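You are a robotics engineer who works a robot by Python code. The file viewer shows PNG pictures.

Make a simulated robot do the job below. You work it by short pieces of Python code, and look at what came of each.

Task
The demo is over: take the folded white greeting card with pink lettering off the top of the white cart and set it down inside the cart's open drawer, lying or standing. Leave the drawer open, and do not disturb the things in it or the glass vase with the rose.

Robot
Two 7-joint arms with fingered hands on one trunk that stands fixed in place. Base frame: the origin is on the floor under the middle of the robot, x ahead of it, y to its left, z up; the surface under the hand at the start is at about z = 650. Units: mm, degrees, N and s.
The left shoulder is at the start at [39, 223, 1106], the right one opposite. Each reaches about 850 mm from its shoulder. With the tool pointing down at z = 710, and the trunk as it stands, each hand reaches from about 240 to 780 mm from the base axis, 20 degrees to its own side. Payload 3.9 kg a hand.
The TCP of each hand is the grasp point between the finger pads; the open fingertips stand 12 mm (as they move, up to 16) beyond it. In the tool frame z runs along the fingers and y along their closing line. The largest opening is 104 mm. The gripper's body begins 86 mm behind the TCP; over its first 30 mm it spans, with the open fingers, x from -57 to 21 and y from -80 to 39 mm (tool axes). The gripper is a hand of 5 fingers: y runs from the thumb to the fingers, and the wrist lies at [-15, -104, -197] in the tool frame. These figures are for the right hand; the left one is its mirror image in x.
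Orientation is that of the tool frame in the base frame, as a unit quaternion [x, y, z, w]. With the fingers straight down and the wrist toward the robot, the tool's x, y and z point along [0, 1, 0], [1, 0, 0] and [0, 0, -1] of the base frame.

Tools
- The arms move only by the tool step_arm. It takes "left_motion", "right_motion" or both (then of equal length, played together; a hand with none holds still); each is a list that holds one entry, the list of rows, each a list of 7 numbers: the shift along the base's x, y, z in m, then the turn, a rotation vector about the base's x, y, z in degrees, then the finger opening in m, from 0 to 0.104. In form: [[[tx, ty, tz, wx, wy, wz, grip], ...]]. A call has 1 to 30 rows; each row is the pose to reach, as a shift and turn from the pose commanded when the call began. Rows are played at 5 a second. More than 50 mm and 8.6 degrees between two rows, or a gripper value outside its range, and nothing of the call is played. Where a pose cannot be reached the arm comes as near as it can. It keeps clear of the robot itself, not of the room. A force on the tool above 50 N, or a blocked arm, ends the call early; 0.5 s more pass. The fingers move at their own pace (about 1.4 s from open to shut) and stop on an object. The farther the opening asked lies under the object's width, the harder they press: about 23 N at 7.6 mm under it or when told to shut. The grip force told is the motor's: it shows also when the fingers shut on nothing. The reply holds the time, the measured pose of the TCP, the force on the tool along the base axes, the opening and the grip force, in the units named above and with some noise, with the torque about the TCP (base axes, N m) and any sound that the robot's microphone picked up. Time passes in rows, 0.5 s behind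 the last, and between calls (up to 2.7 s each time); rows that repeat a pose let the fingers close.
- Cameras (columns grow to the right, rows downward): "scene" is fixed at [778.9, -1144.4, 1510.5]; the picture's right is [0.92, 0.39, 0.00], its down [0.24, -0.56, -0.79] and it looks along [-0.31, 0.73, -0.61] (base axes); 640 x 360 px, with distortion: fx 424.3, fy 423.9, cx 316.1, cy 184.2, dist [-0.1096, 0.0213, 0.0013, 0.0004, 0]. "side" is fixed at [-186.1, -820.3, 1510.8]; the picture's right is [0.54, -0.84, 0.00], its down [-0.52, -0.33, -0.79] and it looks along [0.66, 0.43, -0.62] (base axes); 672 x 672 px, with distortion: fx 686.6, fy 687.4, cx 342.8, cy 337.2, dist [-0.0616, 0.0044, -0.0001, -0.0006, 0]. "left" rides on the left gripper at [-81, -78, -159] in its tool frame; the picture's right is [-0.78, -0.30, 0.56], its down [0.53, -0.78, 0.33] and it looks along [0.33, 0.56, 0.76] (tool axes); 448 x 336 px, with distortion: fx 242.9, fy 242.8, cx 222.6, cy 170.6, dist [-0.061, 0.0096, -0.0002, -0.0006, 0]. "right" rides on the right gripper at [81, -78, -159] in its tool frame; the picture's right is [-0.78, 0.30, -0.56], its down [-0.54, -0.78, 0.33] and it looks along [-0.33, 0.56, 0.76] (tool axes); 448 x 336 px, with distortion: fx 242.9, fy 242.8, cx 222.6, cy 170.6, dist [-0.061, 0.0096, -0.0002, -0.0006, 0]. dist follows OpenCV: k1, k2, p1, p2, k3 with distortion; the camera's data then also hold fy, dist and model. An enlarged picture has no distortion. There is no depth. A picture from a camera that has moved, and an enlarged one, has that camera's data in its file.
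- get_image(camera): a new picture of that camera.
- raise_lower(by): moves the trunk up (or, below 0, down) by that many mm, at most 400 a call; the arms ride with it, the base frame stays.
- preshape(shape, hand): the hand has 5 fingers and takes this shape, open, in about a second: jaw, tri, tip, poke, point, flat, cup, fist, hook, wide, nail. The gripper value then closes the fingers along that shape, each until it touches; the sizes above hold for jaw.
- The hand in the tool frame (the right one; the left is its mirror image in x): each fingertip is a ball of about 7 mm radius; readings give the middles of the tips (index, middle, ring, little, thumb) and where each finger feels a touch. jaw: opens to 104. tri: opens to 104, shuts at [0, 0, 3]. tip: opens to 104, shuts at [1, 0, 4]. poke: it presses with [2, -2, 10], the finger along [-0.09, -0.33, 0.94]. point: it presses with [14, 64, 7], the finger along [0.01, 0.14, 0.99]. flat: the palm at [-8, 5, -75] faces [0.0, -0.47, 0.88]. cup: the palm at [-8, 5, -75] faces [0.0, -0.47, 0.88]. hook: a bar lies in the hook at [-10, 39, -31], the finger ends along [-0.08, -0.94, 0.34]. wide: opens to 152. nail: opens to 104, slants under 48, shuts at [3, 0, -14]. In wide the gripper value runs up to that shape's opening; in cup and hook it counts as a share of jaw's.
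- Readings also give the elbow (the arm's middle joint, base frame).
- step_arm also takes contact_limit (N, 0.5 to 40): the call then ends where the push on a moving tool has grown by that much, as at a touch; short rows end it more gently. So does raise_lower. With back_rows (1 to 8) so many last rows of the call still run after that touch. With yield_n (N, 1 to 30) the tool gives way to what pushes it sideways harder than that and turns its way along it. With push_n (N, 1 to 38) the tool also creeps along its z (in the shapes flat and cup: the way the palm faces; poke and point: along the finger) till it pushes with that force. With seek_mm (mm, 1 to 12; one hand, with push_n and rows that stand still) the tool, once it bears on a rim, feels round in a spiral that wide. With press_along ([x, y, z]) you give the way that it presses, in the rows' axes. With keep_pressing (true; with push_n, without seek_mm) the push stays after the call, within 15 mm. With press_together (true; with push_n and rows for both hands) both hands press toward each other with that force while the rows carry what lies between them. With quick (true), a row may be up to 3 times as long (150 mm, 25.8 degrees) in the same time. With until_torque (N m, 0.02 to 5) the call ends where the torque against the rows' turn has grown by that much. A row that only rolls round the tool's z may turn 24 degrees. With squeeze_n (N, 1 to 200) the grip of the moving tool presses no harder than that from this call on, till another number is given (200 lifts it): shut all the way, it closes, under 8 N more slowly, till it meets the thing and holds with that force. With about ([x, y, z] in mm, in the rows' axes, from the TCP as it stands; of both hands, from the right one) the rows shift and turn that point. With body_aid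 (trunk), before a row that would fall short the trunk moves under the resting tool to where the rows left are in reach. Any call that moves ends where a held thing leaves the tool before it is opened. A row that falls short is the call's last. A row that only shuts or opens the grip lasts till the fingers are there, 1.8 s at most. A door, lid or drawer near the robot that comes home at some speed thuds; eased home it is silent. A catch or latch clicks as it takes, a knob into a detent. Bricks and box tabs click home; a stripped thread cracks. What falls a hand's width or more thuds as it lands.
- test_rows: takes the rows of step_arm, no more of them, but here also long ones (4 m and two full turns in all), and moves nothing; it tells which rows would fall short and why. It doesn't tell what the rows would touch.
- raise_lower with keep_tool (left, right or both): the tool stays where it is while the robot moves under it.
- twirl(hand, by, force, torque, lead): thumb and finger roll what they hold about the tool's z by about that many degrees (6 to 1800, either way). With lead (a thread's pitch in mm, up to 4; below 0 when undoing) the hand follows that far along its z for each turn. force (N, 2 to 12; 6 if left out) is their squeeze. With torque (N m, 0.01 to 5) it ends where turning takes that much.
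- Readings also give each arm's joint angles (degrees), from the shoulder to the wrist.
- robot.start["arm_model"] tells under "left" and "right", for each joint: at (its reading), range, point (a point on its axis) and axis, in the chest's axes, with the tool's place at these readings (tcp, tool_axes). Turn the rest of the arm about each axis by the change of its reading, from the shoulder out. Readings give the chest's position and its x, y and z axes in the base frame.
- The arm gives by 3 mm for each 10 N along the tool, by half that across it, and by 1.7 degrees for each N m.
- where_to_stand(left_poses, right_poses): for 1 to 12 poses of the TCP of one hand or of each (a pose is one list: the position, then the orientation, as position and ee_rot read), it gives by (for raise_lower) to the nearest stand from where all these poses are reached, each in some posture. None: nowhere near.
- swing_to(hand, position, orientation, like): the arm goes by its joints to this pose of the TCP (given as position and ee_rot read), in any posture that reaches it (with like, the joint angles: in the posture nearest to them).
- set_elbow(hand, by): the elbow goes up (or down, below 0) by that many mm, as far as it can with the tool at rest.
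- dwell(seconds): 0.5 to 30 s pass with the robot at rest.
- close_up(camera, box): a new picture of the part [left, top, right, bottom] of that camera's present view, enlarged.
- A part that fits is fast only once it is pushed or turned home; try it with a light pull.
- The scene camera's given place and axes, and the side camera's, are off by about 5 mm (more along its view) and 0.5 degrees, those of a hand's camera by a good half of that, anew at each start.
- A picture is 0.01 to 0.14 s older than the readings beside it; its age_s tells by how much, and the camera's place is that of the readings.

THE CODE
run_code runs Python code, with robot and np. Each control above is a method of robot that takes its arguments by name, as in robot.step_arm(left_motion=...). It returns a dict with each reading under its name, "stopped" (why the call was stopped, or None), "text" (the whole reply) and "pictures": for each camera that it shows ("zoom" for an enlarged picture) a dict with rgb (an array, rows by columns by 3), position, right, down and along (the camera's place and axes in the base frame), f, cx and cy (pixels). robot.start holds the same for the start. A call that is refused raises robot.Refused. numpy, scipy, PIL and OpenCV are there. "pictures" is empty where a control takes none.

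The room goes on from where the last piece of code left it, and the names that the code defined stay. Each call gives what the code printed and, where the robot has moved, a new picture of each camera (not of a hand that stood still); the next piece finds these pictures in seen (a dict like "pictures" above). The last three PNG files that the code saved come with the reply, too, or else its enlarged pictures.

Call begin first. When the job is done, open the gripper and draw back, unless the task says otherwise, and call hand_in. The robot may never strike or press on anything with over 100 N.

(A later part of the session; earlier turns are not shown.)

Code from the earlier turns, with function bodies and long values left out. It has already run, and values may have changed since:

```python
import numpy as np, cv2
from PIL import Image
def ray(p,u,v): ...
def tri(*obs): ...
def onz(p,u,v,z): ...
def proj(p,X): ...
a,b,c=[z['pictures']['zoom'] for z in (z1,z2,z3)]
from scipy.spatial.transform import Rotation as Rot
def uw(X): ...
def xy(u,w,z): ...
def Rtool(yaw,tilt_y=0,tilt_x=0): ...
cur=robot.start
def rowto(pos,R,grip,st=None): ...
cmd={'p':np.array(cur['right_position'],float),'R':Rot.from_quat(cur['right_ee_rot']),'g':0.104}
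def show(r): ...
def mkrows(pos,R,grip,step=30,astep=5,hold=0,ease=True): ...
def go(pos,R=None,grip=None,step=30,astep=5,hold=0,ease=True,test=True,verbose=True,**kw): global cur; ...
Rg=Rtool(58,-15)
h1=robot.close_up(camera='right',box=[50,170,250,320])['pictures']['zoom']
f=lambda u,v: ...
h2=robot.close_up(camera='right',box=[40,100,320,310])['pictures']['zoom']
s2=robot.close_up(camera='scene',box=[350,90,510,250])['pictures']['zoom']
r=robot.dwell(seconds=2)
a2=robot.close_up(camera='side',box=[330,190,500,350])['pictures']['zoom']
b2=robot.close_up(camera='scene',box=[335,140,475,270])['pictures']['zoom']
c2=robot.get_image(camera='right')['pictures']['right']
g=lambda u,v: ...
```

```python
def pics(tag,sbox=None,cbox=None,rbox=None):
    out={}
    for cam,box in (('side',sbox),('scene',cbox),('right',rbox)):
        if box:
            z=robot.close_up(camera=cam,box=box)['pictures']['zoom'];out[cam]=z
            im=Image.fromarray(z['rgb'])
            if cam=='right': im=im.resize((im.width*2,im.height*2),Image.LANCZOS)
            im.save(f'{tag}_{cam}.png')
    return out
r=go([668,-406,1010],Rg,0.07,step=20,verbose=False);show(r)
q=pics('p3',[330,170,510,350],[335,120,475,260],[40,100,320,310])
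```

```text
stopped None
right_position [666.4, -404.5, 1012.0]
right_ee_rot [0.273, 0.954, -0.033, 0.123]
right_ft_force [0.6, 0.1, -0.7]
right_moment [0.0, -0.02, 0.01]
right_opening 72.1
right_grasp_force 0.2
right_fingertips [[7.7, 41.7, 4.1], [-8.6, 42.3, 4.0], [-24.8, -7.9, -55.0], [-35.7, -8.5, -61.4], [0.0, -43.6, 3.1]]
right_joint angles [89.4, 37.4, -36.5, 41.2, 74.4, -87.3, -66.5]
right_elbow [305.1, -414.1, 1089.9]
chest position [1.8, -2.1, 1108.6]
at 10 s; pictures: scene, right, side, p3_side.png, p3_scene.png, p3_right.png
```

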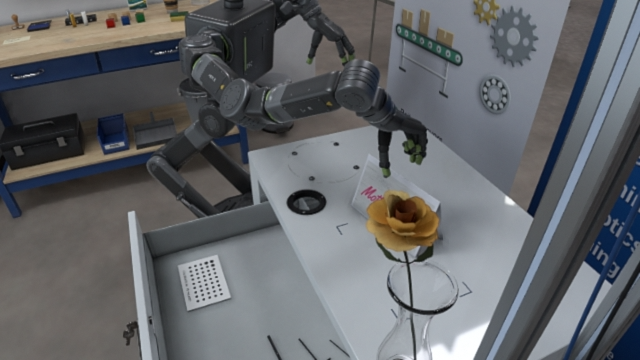

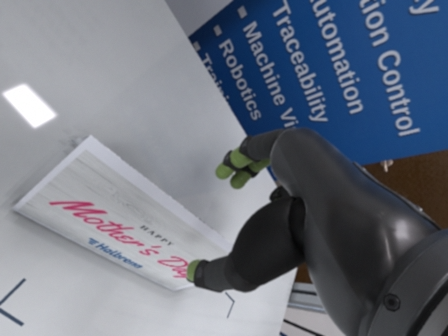

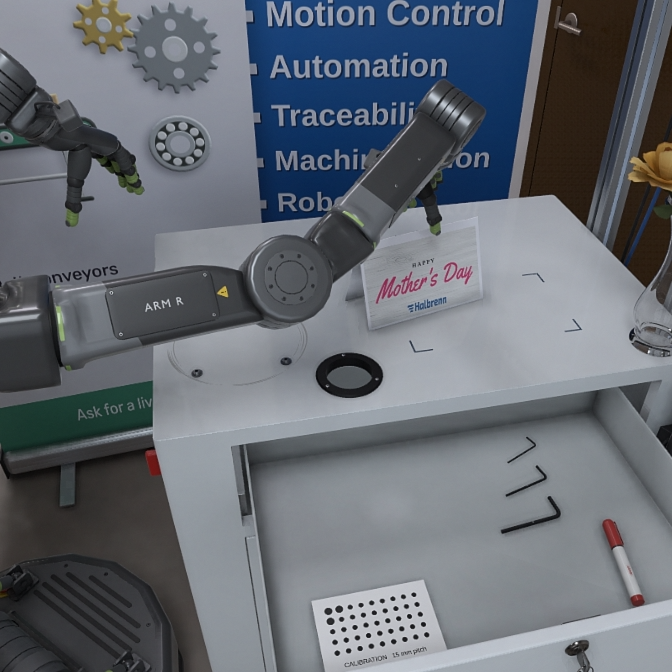

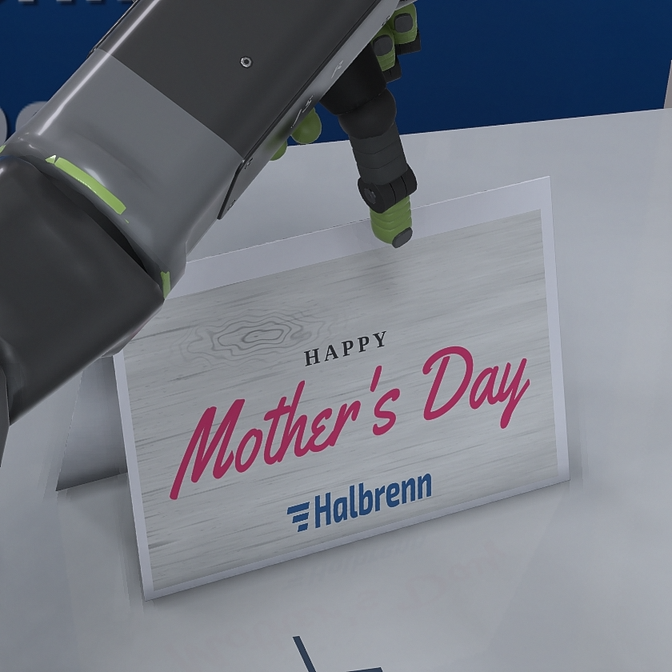

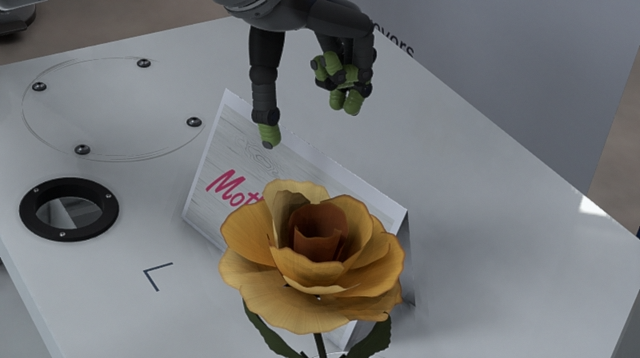

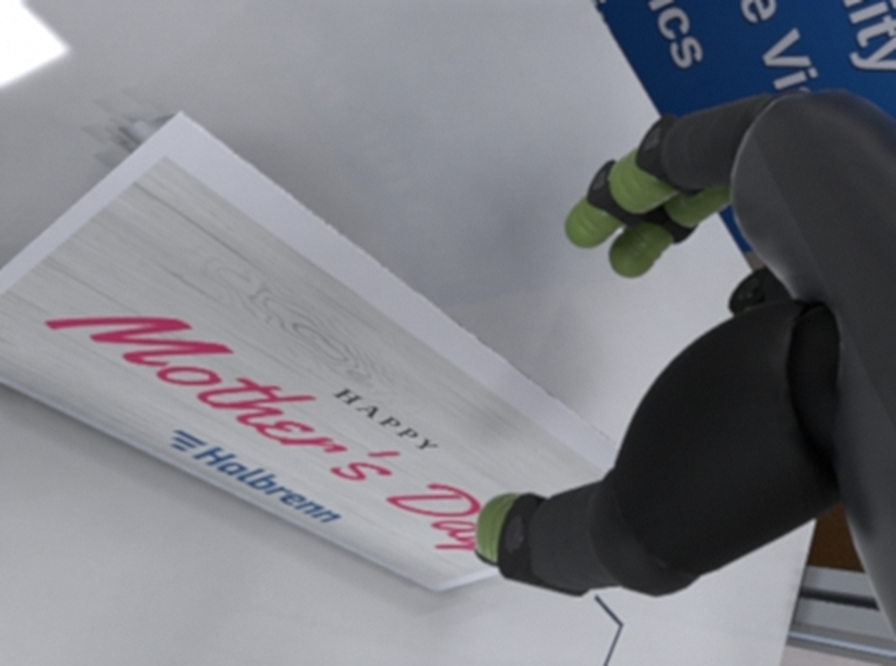

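```python
h3=q['right']
T=tri((h3,*g(181,112)),(c2,*g(56,440)));print('topL',T)
zt=T[0][2]
A=onz(h3,*g(181,112),zt);B=onz(h3,*g(612,441),zt);print(A,B,np.degrees(np.arctan2(*(B-A)[1::-1])))
e=(B-A)/np.linalg.norm(B-A);print('centre',A+e*107)
r=go([668.5,-405.5,957],Rg,0.07,step=15,verbose=False,contact_limit=4);show(r)
q=pics('p4',[330,170,510,350],[335,120,475,260],[40,40,360,280])
```

```text
topL (array([ 578.8, -348. ,  982.4]), [0.7, 0.7])
[ 579.4 -348.3  982.4] [ 711.2 -430.8  982.4] -32.04444229230015
centre [ 670.09713777 -405.07172888  982.4       ]
stopped None
right_position [668.0, -403.6, 957.6]
right_ee_rot [0.272, 0.954, -0.034, 0.123]
right_ft_force [0.3, 0.7, -0.3]
right_moment [0.0, 0.0, -0.01]
right_opening 72.1
right_grasp_force 0.0
right_fingertips [[7.7, 41.7, 4.1], [-8.6, 42.3, 4.0], [-24.8, -7.9, -55.0], [-35.7, -8.5, -61.4], [0.0, -43.6, 3.1]]
right_joint angles [82.4, 39.5, -37.7, 45.3, 77.3, -82.1, -66.7]
right_elbow [296.9, -420.7, 1059.0]
chest position [1.9, -2.1, 1108.3]
at 13 s; pictures: scene, right, side, p4_side.png, p4_scene.png, p4_right.png
```

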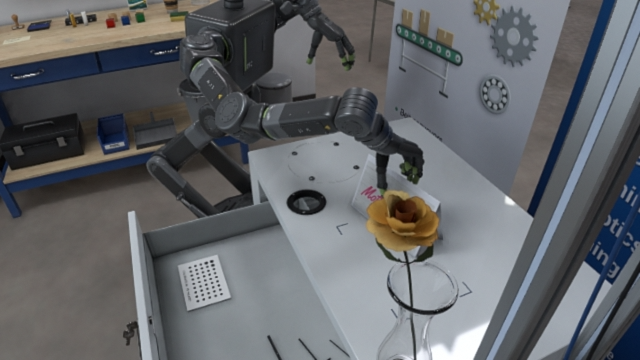

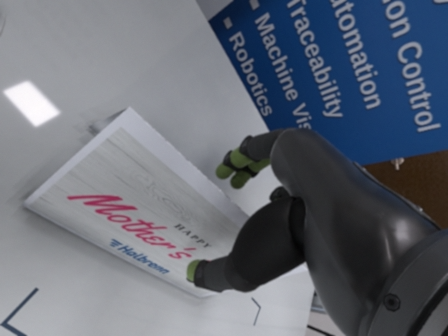

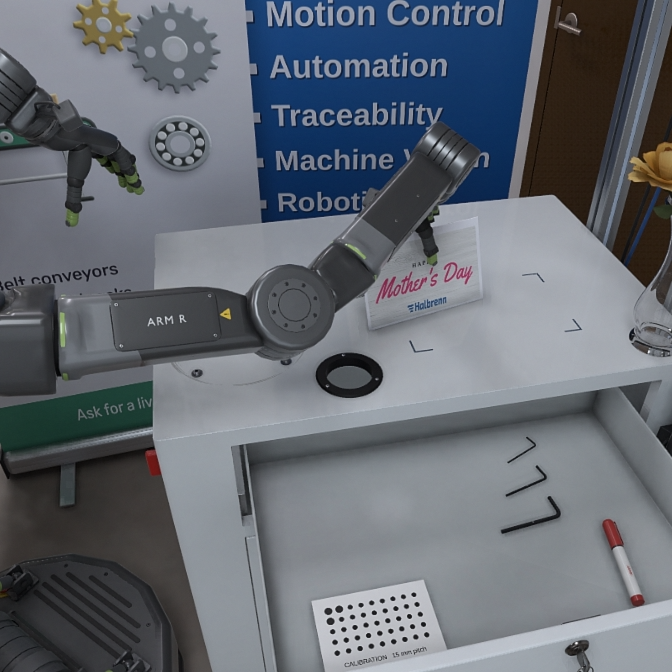

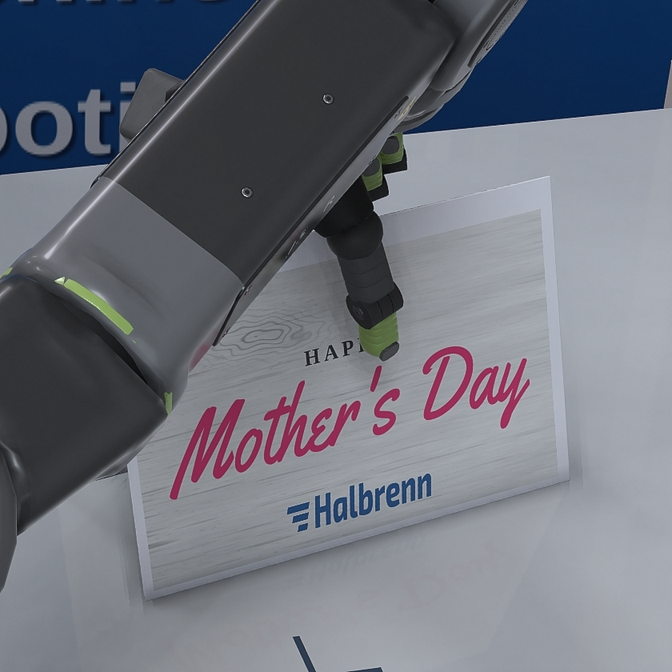

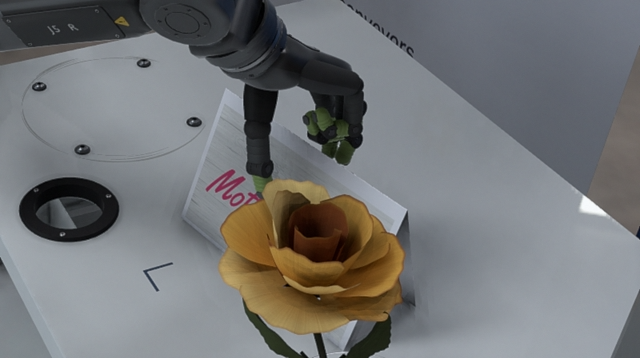

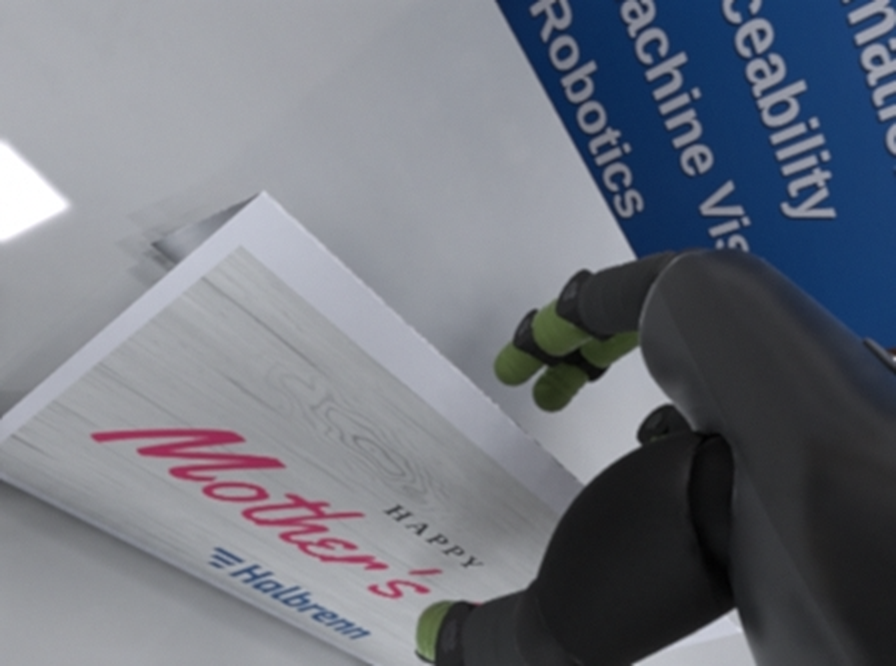

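```python
def grip(gs,**kw):
    global cur
    r=robot.step_arm(right_motion=[[[0,0,0,0,0,0,float(x)] for x in gs]],**kw);cur=r;cmd['g']=gs[-1]
    print('\n'.join(l for l in r['text'].split('\n') if not l.startswith(('left_','chest','trunk'))))
    return r
r=grip([0.05,0.035,0.026,0.02,0.015,0.010,0.010,0.010],squeeze_n=4)
q=pics('p5',[330,170,510,350],[335,120,475,260],[10,70,330,310])
```

```text
time: 17.5
right_position: [667.6, -403.3, 959.1]
right_ee_rot: [0.273, 0.953, -0.035, 0.124]
right_ft_force: [0.2, -0.2, 1.1]
right_mean force: [0.07, 0.0, 0.35]
right_moment: [-0.02, -0.06, 0.05]
right_opening: 16.9
right_grasp_force: 4.7
right_shape: tri
right_fingertips: [[8.9, 14.1, 3.4], [-9.5, 12.4, 2.3], [-24.8, -6.0, -61.7], [-36.1, -7.1, -68.1], [-0.4, -13.3, 2.6]]
right_touch: [[8.6, 7.9, 4.6], [-8.0, 7.0, 4.3], -, -, [0.6, -5.9, 3.0]]
right_joint angles: [82.6, 39.5, -37.7, 45.3, 77.3, -82.2, -66.7]
right_elbow: [296.9, -420.7, 1059.0]
right joints allow a turn about the tool's z of: [180.0, -10.0]
at 17 s; pictures: scene, right, side, p5_side.png, p5_scene.png, p5_right.png
```

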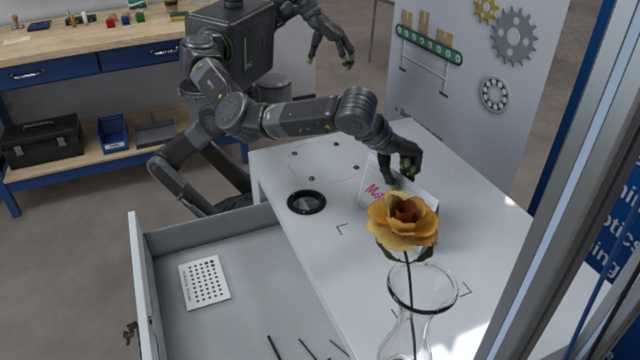

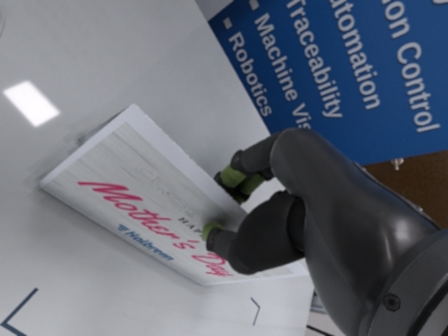

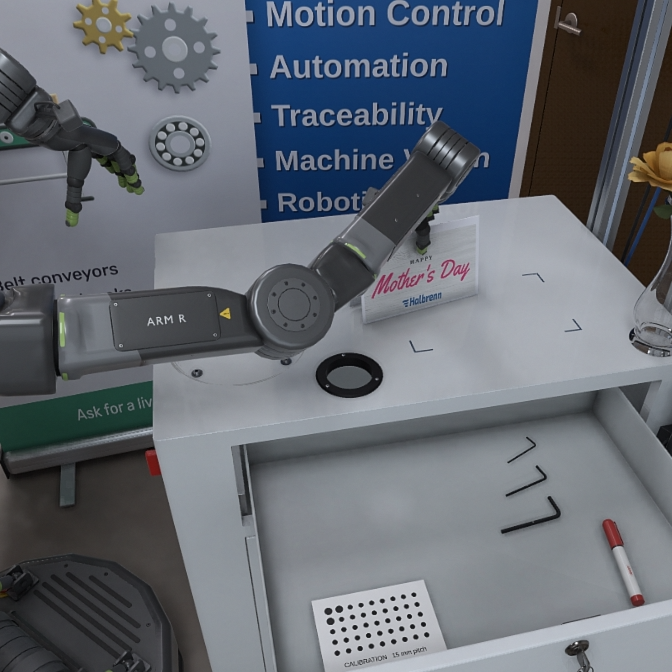

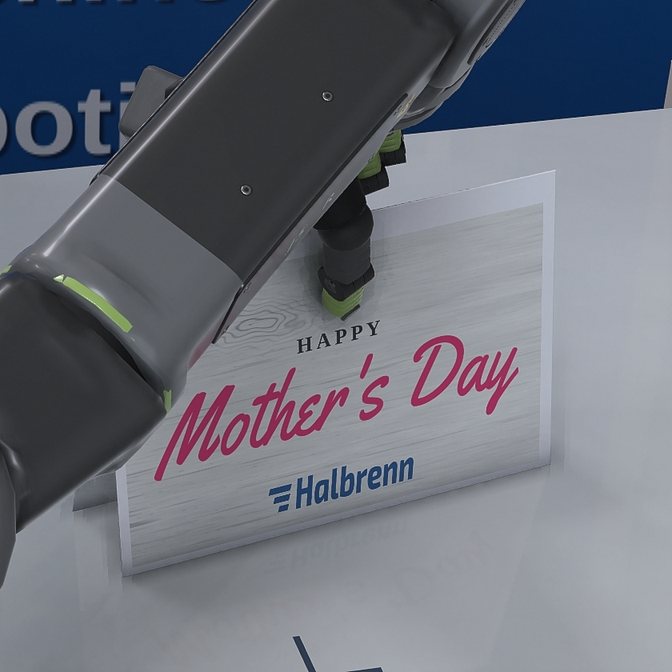

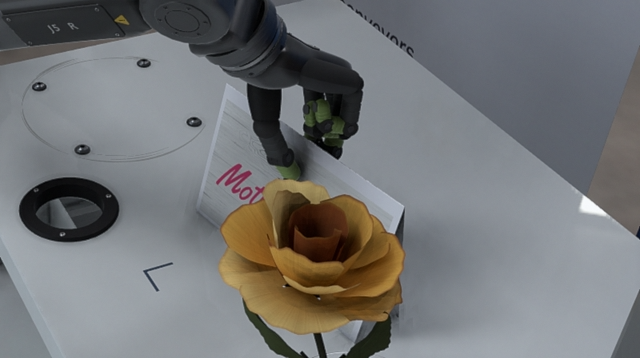

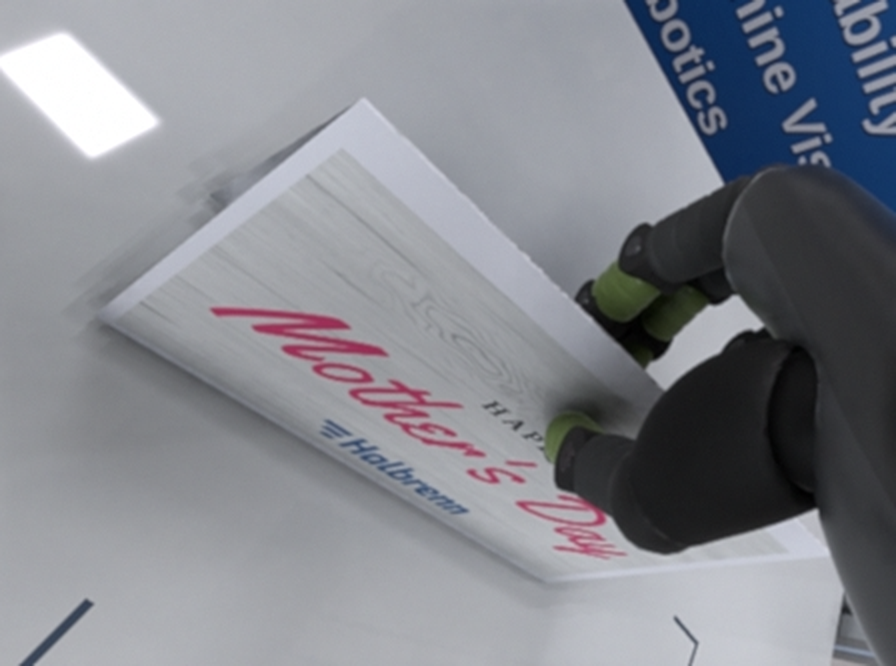

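```python
def brief(r): print('\n'.join(l for l in r['text'].split('\n') if not l.startswith(('left_','chest axes','trunk'))))
r=go(cmd['p']+[-3,0,42],step=10,verbose=False);brief(r)
q=pics('p6',[330,160,510,340],[335,110,475,250],[10,70,330,310])
```

```text
time: 19.1
right_position: [666.7, -404.3, 984.4]
right_ee_rot: [0.273, 0.954, -0.034, 0.123]
right_ft_force: [0.3, 1.0, -0.1]
right_moment: [-0.02, 0.03, 0.0]
right_opening: 10.2
right_grasp_force: 0.1
right_shape: tri
right_fingertips: [[8.8, 12.6, 3.8], [-9.1, 12.1, 3.9], [-24.3, -7.4, -55.6], [-35.6, -8.2, -62.2], [0.1, -12.0, 3.1]]
right_joint angles: [85.6, 39.1, -37.6, 44.3, 76.5, -84.7, -66.0]
right_elbow: [300.5, -422.2, 1071.3]
right joints allow a turn about the tool's z of: [170.0, -10.0]
chest position: [1.7, -1.6, 1108.5]
stopped in row 6 (right hand): the held thing left the tool; the commanded pose is now the measured one
at 19 s; pictures: scene, right, side, p6_side.png, p6_scene.png, p6_right.png
```

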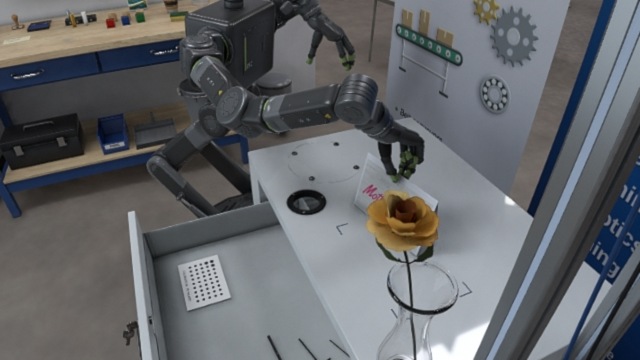

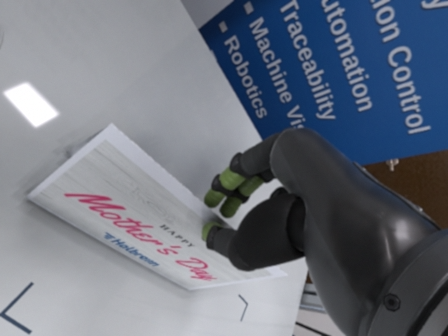

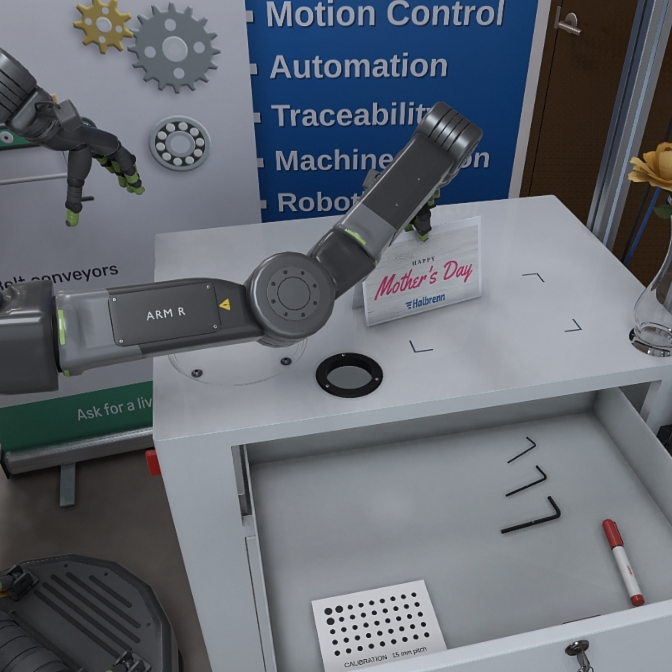

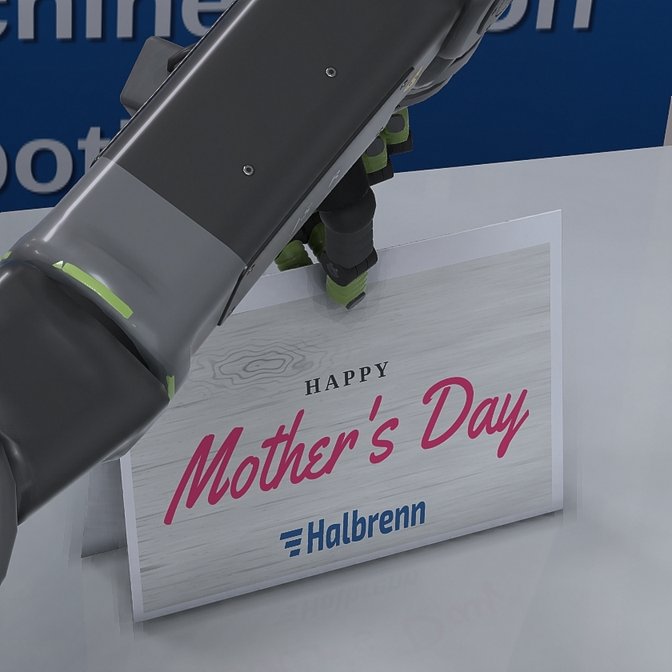

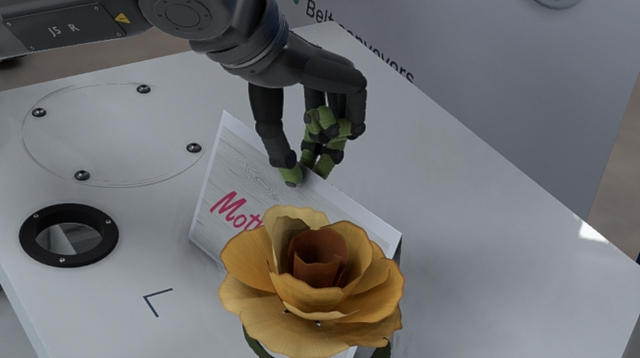

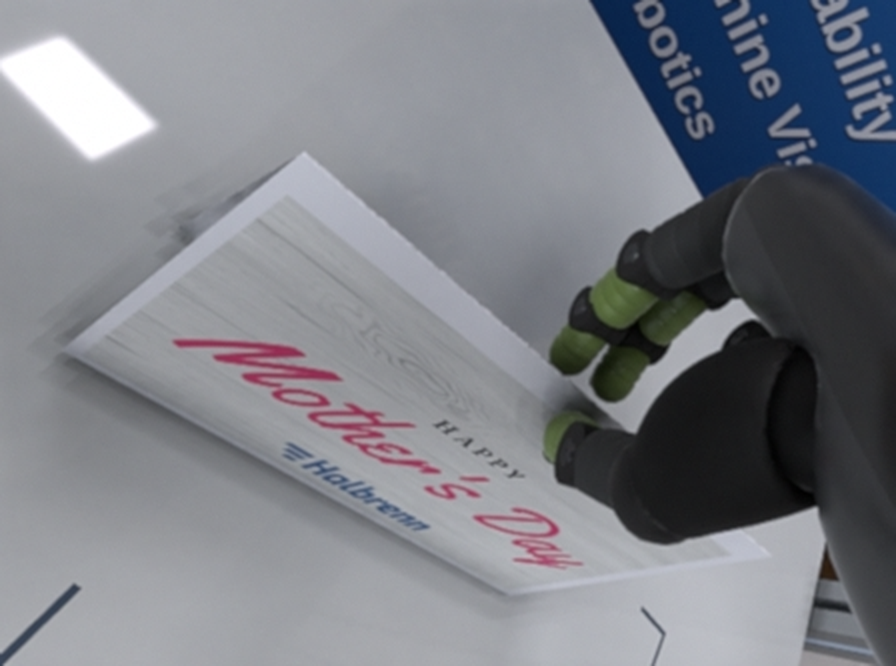

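```python
h4=q['right'];a4=q['side'];b4=q['scene']
print('topL',tri((h4,*g(303,152)),(b4,224,110)))
print('topR',tri((h4,*g(769,553)),(b4,401,233),(a4,561,209)))
print('frontL',tri((h4,*g(65,352)),(b4,188,238),(a4,136,623)))
print('frontR',tri((h4,*g(509,595)),(a4,563,510)))
print('backL',tri((h4,*g(184,233)),(a4,82,556)))
for zt in (982,984,986):
    A=onz(h4,*g(303,152),zt);B=onz(h4,*g(769,553),zt);print(A,B,(A+B)/2,np.linalg.norm(B-A),np.degrees(np.arctan2(*(B-A)[1::-1])))
r=grip([0.03,0.05,0.06,0.06])
```

```text
topL (array([ 577.8, -350.1,  981.7]), [2.7, 2.7])
topR (array([ 756.7, -470.7,  988.1]), [2.9, 3.7, 3.6])
frontL (array([ 561.2, -380.8,  851.5]), [2.3, 4.2, 3.4])
frontR (array([ 742. , -497.2,  851.6]), [2.0, 2.0])
backL (array([ 591. , -334.9,  855.1]), [0.3, 0.3])
[ 580.1 -348.2  982. ] [ 766.7 -470.3  982. ] [ 673.4  -409.25  982.  ] 222.99769057100121 -33.19836208673523
[ 579.2 -349.1  984. ] [ 763.1 -469.4  984. ] [ 671.15 -409.25  984.  ] 219.75281568161984 -33.1911013712343
[ 578.4 -350.   986. ] [ 759.5 -468.5  986. ] [ 668.95 -409.25  986.  ] 216.42425926868736 -33.198112779075494
time: 21.2
right_position: [665.9, -403.5, 984.4]
right_ee_rot: [0.273, 0.954, -0.034, 0.123]
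right_ft_force: [0.3, 0.4, 0.1]
right_mean force: [-0.2, -0.02, -0.09]
right_moment: [0.02, 0.01, -0.02]
right_opening: 58.5
right_grasp_force: 0.1
right_shape: tri
right_fingertips: [[8.5, 37.1, 3.3], [-8.5, 36.9, 3.6], [-24.3, -7.4, -55.6], [-35.6, -8.2, -62.2], [0.2, -37.7, 2.9]]
right_joint angles: [85.6, 39.1, -37.6, 44.6, 76.6, -84.7, -65.8]
right_elbow: [300.5, -422.2, 1071.3]
right joints allow a turn about the tool's z of: [170.0, -10.0]
at 21 s; pictures: scene, right, side
```

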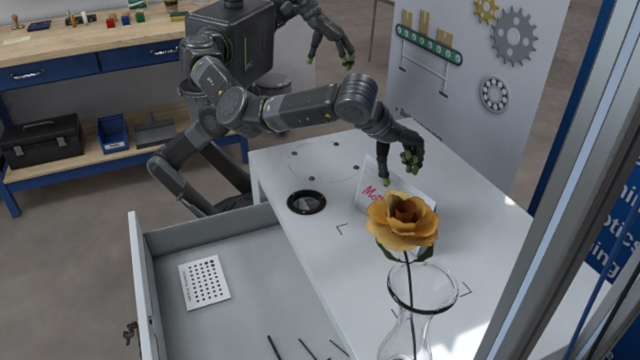

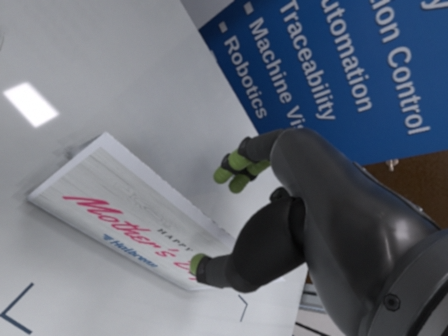

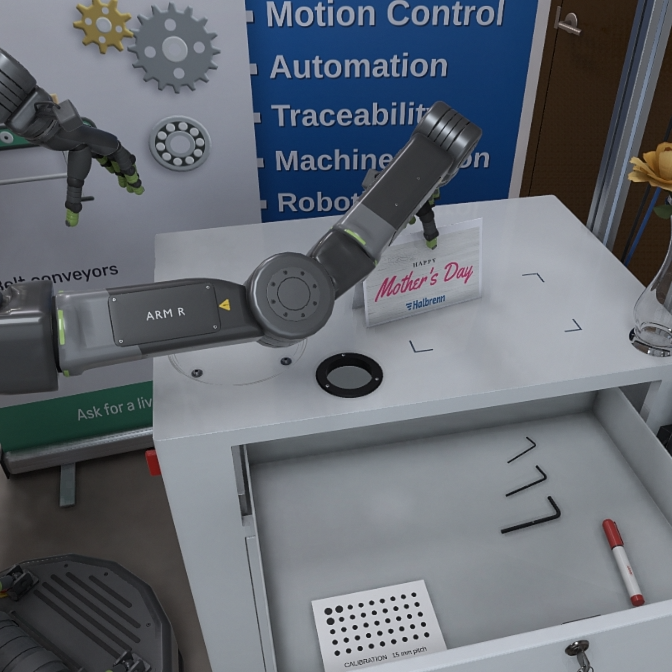

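```python
for n,(p,F,B) in dict(start=(a,(147,545),(80,464)),shift=(a2,(154,576),(60,459)),slip=(a4,(136,623),(82,556))).items():
    f_,b_=onz(p,*F,850),onz(p,*B,850);print(n,f_,b_,np.linalg.norm(f_-b_))
q=pics('p7',[330,160,510,340],[335,110,475,250],[10,70,330,310])
```

```text
start [ 595.1 -323.3  850. ] [ 630.5 -265.7  850. ] 67.60857933724093
shift [ 561.4 -386.   850. ] [ 609.9 -309.7  850. ] 90.40984459670308
slip [ 567.9 -377.4  850. ] [ 597.1 -331.4  850. ] 54.48522735567874
at 21 s; pictures: p7_side.png, p7_scene.png, p7_right.png
```

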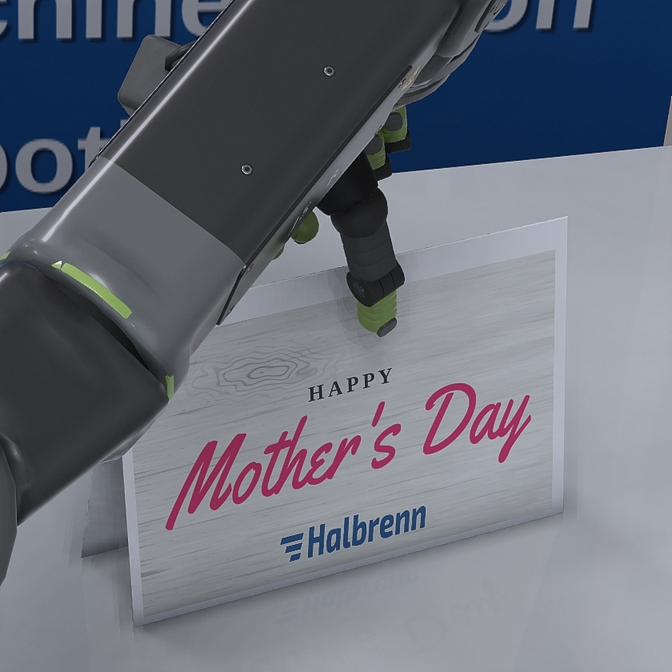

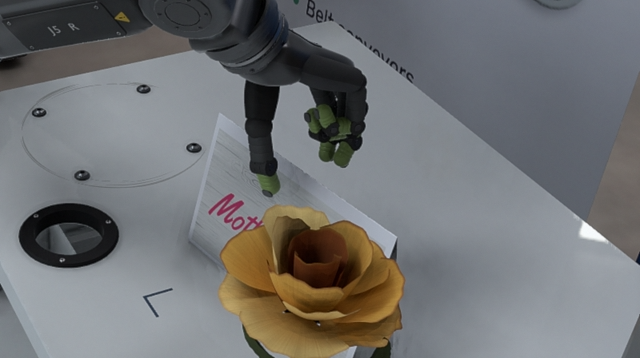

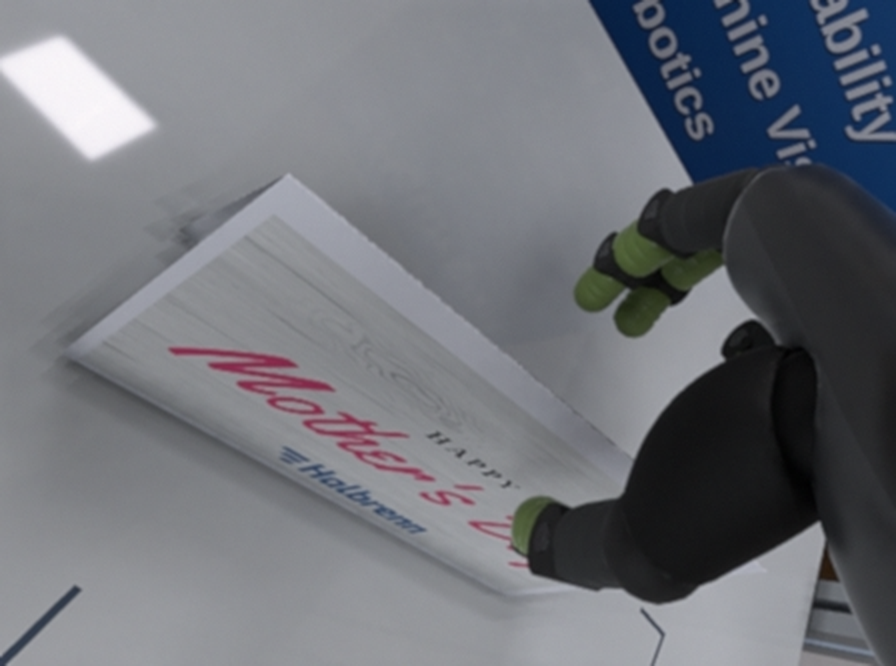

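```python
h5=q['right']
zt=986
A=onz(h5,*g(289,174),zt);B=onz(h5,*g(765,570),zt);C=(A+B)/2;print(A,B,C,np.linalg.norm(B-A),np.degrees(np.arctan2(*(B-A)[1::-1])))
Rg=Rtool(57,-15)
r=go([C[0]+0.5,C[1]-1,953],Rg,0.06,step=12,verbose=False,contact_limit=4);brief(r)
if not r['stopped']:
    r=grip([0.04,0.028,0.02,0.014,0.008,0.0,0.0,0.0,0.0,0.0],squeeze_n=9)
q=pics('p8',[330,160,510,340],[335,110,475,250],[10,70,330,310])
```

```text
[ 575.4 -354.2  986. ] [ 756.3 -473.   986. ] [ 665.85 -413.6   986.  ] 216.42146381539885 -33.29356327084668
time: 23.1
right_position: [666.2, -415.2, 952.8]
right_ee_rot: [0.281, 0.951, -0.038, 0.125]
right_ft_force: [-0.4, -0.1, 1.0]
right_moment: [0.01, 0.01, -0.01]
right_opening: 58.5
right_grasp_force: 0.0
right_shape: tri
right_fingertips: [[8.5, 37.1, 3.3], [-8.9, 36.7, 4.5], [-24.3, -7.4, -55.6], [-35.6, -8.2, -62.2], [0.2, -37.7, 2.9]]
right_joint angles: [81.9, 39.9, -36.9, 44.9, 76.4, -81.8, -67.1]
right_elbow: [294.3, -421.7, 1057.2]
right joints allow a turn about the tool's z of: [170.0, -10.0]
chest position: [1.5, -1.5, 1108.5]
time: 28.2
right_position: [666.1, -415.3, 952.9]
right_ee_rot: [0.281, 0.951, -0.039, 0.125]
right_ft_force: [0.3, -0.9, 0.7]
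right_mean force: [-0.01, 0.02, -0.02]
right_moment: [0.04, 0.01, -0.04]
right_opening: 5.7
right_grasp_force: 9.0
right_shape: tri
right_fingertips: [[8.6, 8.1, 2.6], [-9.5, 6.9, 2.4], [-24.4, -4.8, -64.4], [-37.1, -5.8, -69.8], [1.4, -5.4, 0.9]]
right_touch: [[8.2, 3.2, 3.3], [-8.4, 1.0, 2.3], -, -, [-0.2, 1.1, 1.8]]
right_joint angles: [81.9, 39.9, -36.9, 44.9, 76.4, -81.8, -67.1]
right_elbow: [294.3, -421.7, 1057.2]
right joints allow a turn about the tool's z of: [170.0, -10.0]
at 28 s; pictures: scene, right, side, p8_side.png, p8_scene.png, p8_right.png
```

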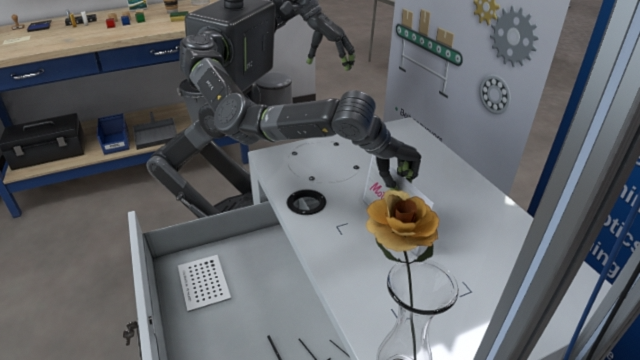

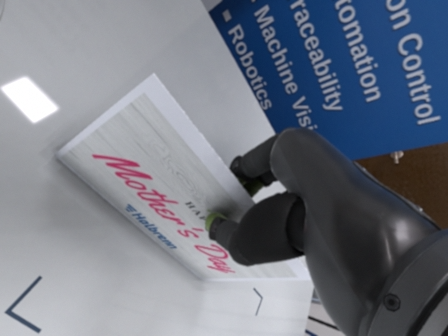

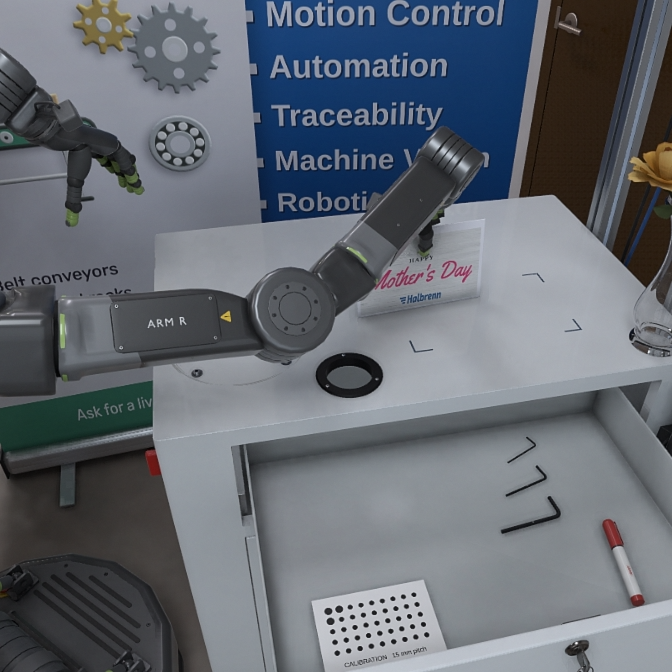

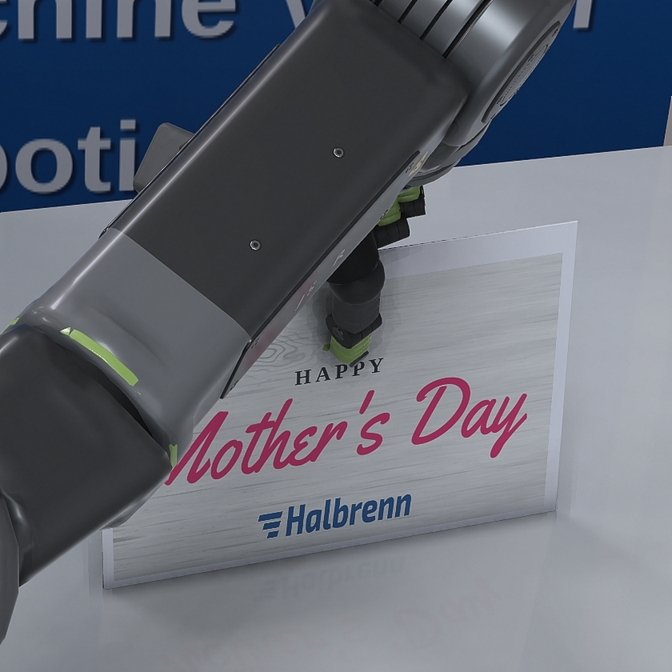

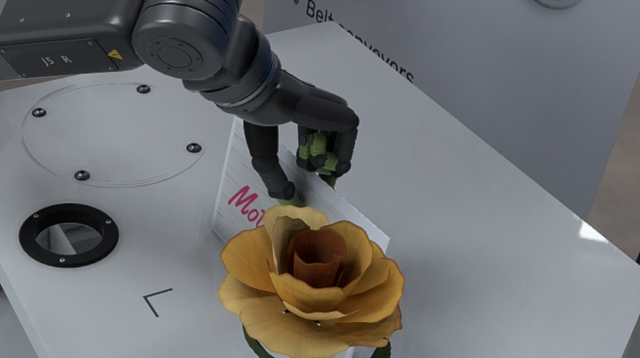

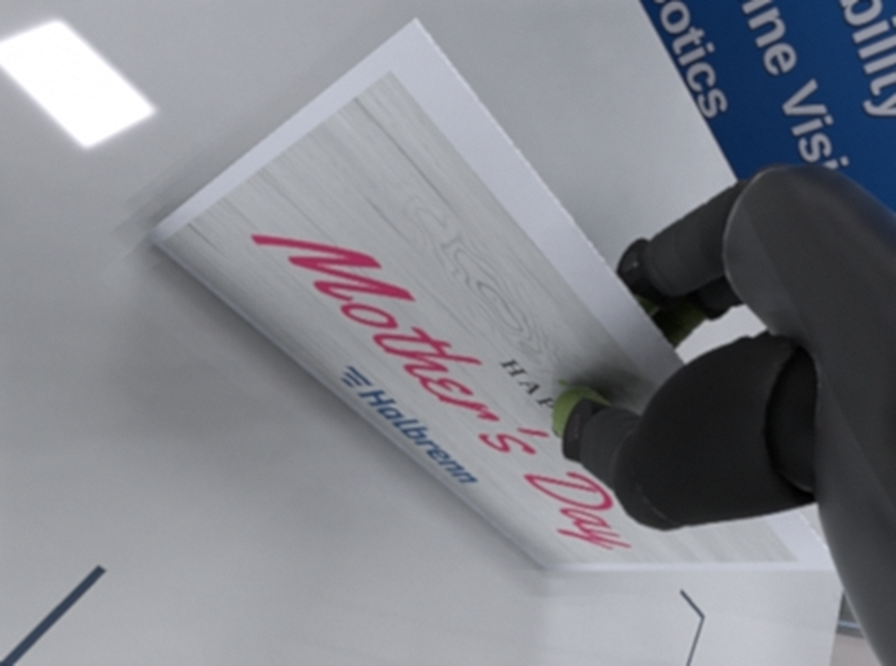

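```python
r=go(cmd['p']+[-8,0,45],step=8,verbose=False);brief(r)
q=pics('p9',[320,150,520,350],[335,100,485,250],[10,50,340,310])
```

```text
time: 30.4
right_position: [657.2, -413.6, 998.7]
right_ee_rot: [0.281, 0.951, -0.039, 0.125]
right_ft_force: [-0.1, -0.5, 0.4]
right_moment: [0.03, 0.0, 0.02]
right_opening: 4.3
right_grasp_force: 8.9
right_shape: tri
right_fingertips: [[9.6, 8.5, 3.6], [-9.5, 6.9, 2.4], [-26.5, -4.3, -65.7], [-37.1, -5.8, -69.8], [0.5, -4.7, 1.6]]
right_touch: [[8.9, 3.5, 1.8], [-8.6, 2.4, 2.0], -, -, [0.7, 1.2, 1.7]]
right_joint angles: [85.9, 40.7, -36.6, 46.6, 75.8, -86.4, -64.4]
right_elbow: [296.0, -428.3, 1074.3]
right joints allow a turn about the tool's z of: [180.0, -10.0]
chest position: [1.4, -1.5, 1108.5]
at 30 s; pictures: scene, right, side, p9_side.png, p9_scene.png, p9_right.png
```

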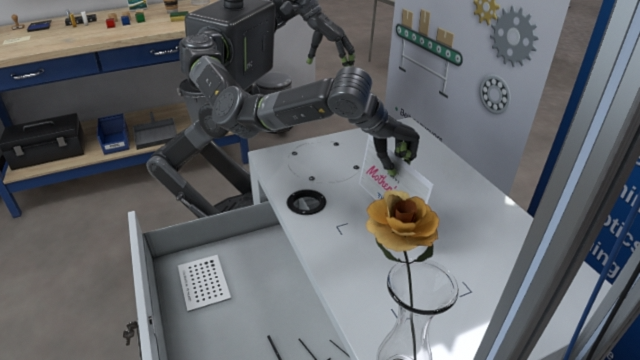

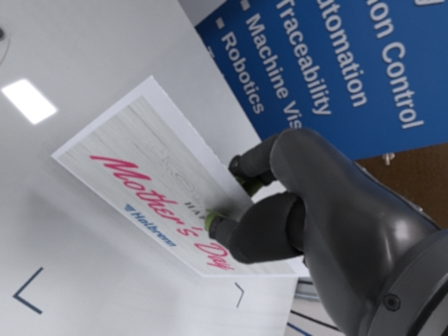

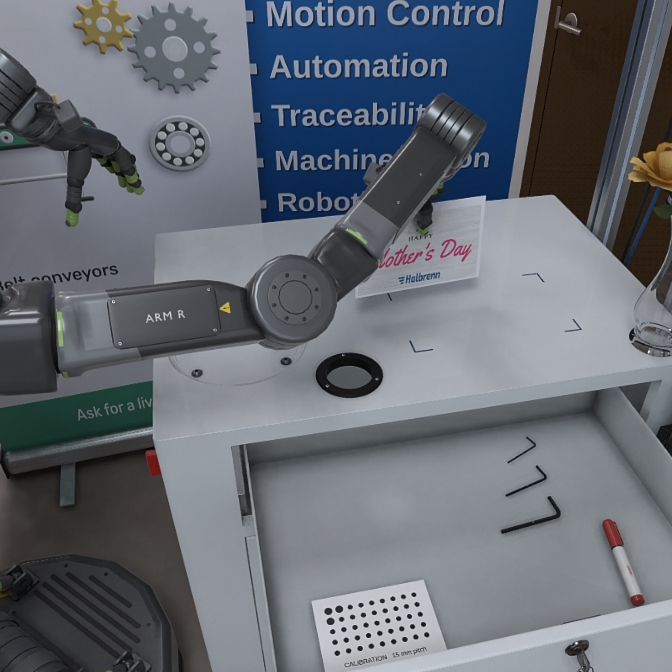

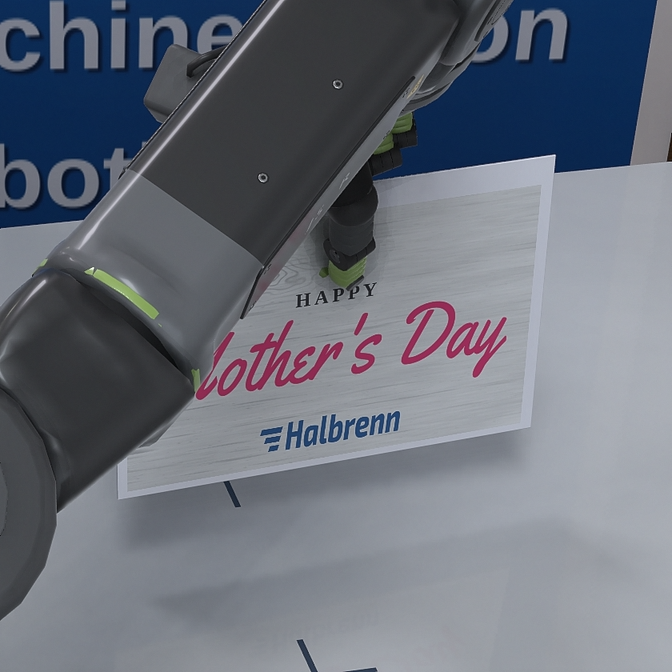

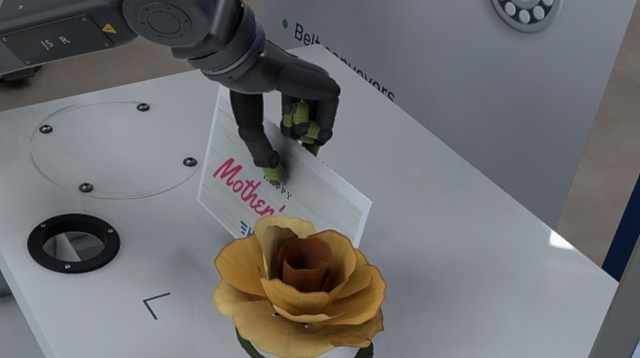

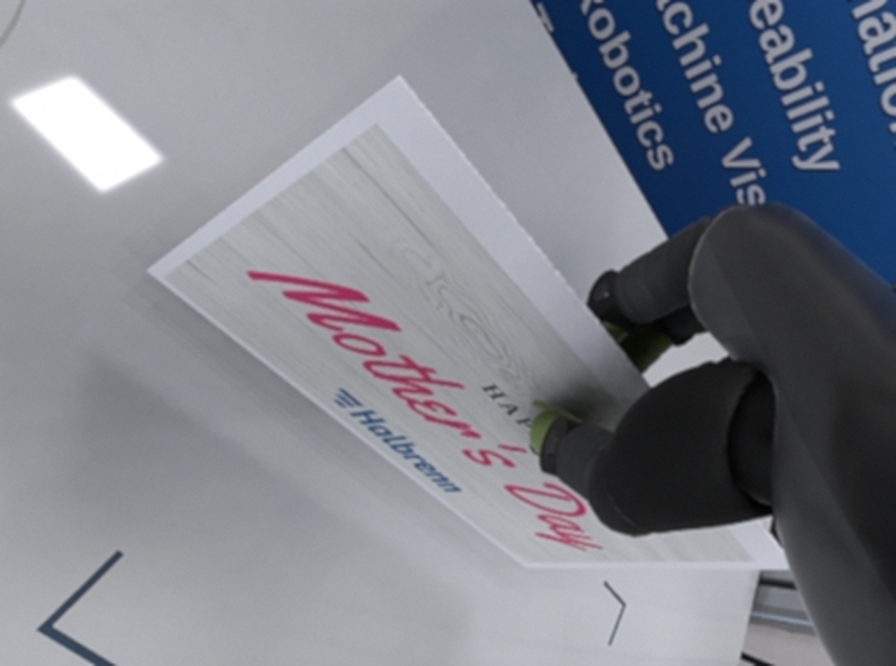

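```python
h6=q['right'];a6=q['side'];b6=q['scene']
Rt=Rot.from_quat(cur['right_ee_rot']);pt=np.array(cur['right_position'])
TL=tri((h6,*g(399,75)),(b6,219,85));BL=tri((h6,*g(147,271)),(b6,197,200),(a6,119,499));BR=tri((h6,*g(527,568)),(a6,530,427));TR=tri((a6,555,154),(b6,372,202))
print(TL,BL,BR,TR)
from scipy.optimize import least_squares
W,H=216.,139.
loc=dict(TL=[-W/2,0,H],TR=[W/2,0,H],BL=[-W/2,0,0],BR=[W/2,0,0])
obs=[(h6,'TL',g(399,75),1),(h6,'BL',g(147,271),1),(h6,'BR',g(527,568),1),(b6,'TL',(219,85),.3),(b6,'BL',(197,200),.3),(b6,'TR',(372,202),.3),(a6,'BL',(119,499),.3),(a6,'BR',(530,427),.3),(a6,'TR',(555,154),.3)]
def res(x):
    Rc=Rot.from_rotvec(x[3:]);o=[]
    for p,n,uv,w in obs:
        X=x[:3]+Rc.apply(loc[n]);oo,d=ray(p,*uv);o+=list(w*np.cross(X-oo,d))
    o.append(Rc.inv().apply(pt+Rt.apply([0,1.5,2])-x[:3])[1])
    return o
s=least_squares(res,[657,-413,895,0,0,-0.7]);pc=s.x[:3];Rc=Rot.from_rotvec(s.x[3:])
print(pc,Rc.as_euler('ZYX',degrees=True),np.abs(s.fun).max())
R_ct=Rc.inv()*Rt; p_ct=Rc.inv().apply(pt-pc);print('TCP in card',p_ct)
def toolpose(u,w,z,th,yaw=-45):
    Rcd=Rot.from_euler('z',yaw,degrees=True)*Rot.from_euler('x',-th,degrees=True)
    return xy(u,w,z)+Rcd.apply(p_ct),Rcd*R_ct
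plan=[toolpose(760,100,900,0),toolpose(800,290,880,15),toolpose(805,310,700,30),toolpose(805,335,652,45)]
p_,R_=plan[-1];plan+=[(p_+xy(0,-20,-28),R_),(p_+xy(0,-70,-25),R_),(p_+xy(0,-70,150),R_)]
for p_,R_ in plan: print(uw(p_),'wrist',uw(p_+R_.apply([-15,-104,-197])))
poses=[[float(x) for x in (*p_,*R_.as_quat())] for p_,R_ in plan]
print(robot.where_to_stand(right_poses=poses)['text'])
print(robot.test_rows(right_motion=[[[float(x) for x in rowto(p_,R_,0.0,cur)] for p_,R_ in plan]])['text'])
```

```text
(array([ 574.4, -342.9, 1027.6]), [5.8, 5.8]) (array([ 563.8, -356.9,  895.9]), [3.3, 4.4, 3.6]) (array([ 734.3, -489.9,  892.5]), [1.9, 1.9]) (array([ 740.7, -483.5, 1034. ]), [3.0, 3.0])
[ 647.8657808  -421.52233468  893.38771186] [-38.70424985   0.64922009  -7.17965704] 2.96096648697802
TCP in card [  1.13701484  -1.23957234 106.00820593]
[ 761.1  101.2 1006. ] wrist [ 732.8  231.1 1185.4]
[801.1 263.8 982.7] wrist [ 772.8  342.7 1189.6]
[806.1 258.1 792.4] wrist [ 777.8  280.8 1012.7]
[806.1 260.9 727.8] wrist [777.8 225.9 946.5]
[806.1 240.9 699.8] wrist [777.8 205.9 918.5]
[806.1 190.9 702.8] wrist [777.8 155.9 921.5]
[806.1 190.9 877.8] wrist [ 777.8  155.9 1096.5]
by: None
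every row is in reach
right fingertips at the last pose, as now bent (base frame): [[431.0, -697.0, 869.0], [446.0, -707.0, 872.0], [470.0, -681.0, 935.0], [479.0, -686.0, 941.0], [432.0, -709.0, 879.0]]
at 30 s; pictures: scene, side
```

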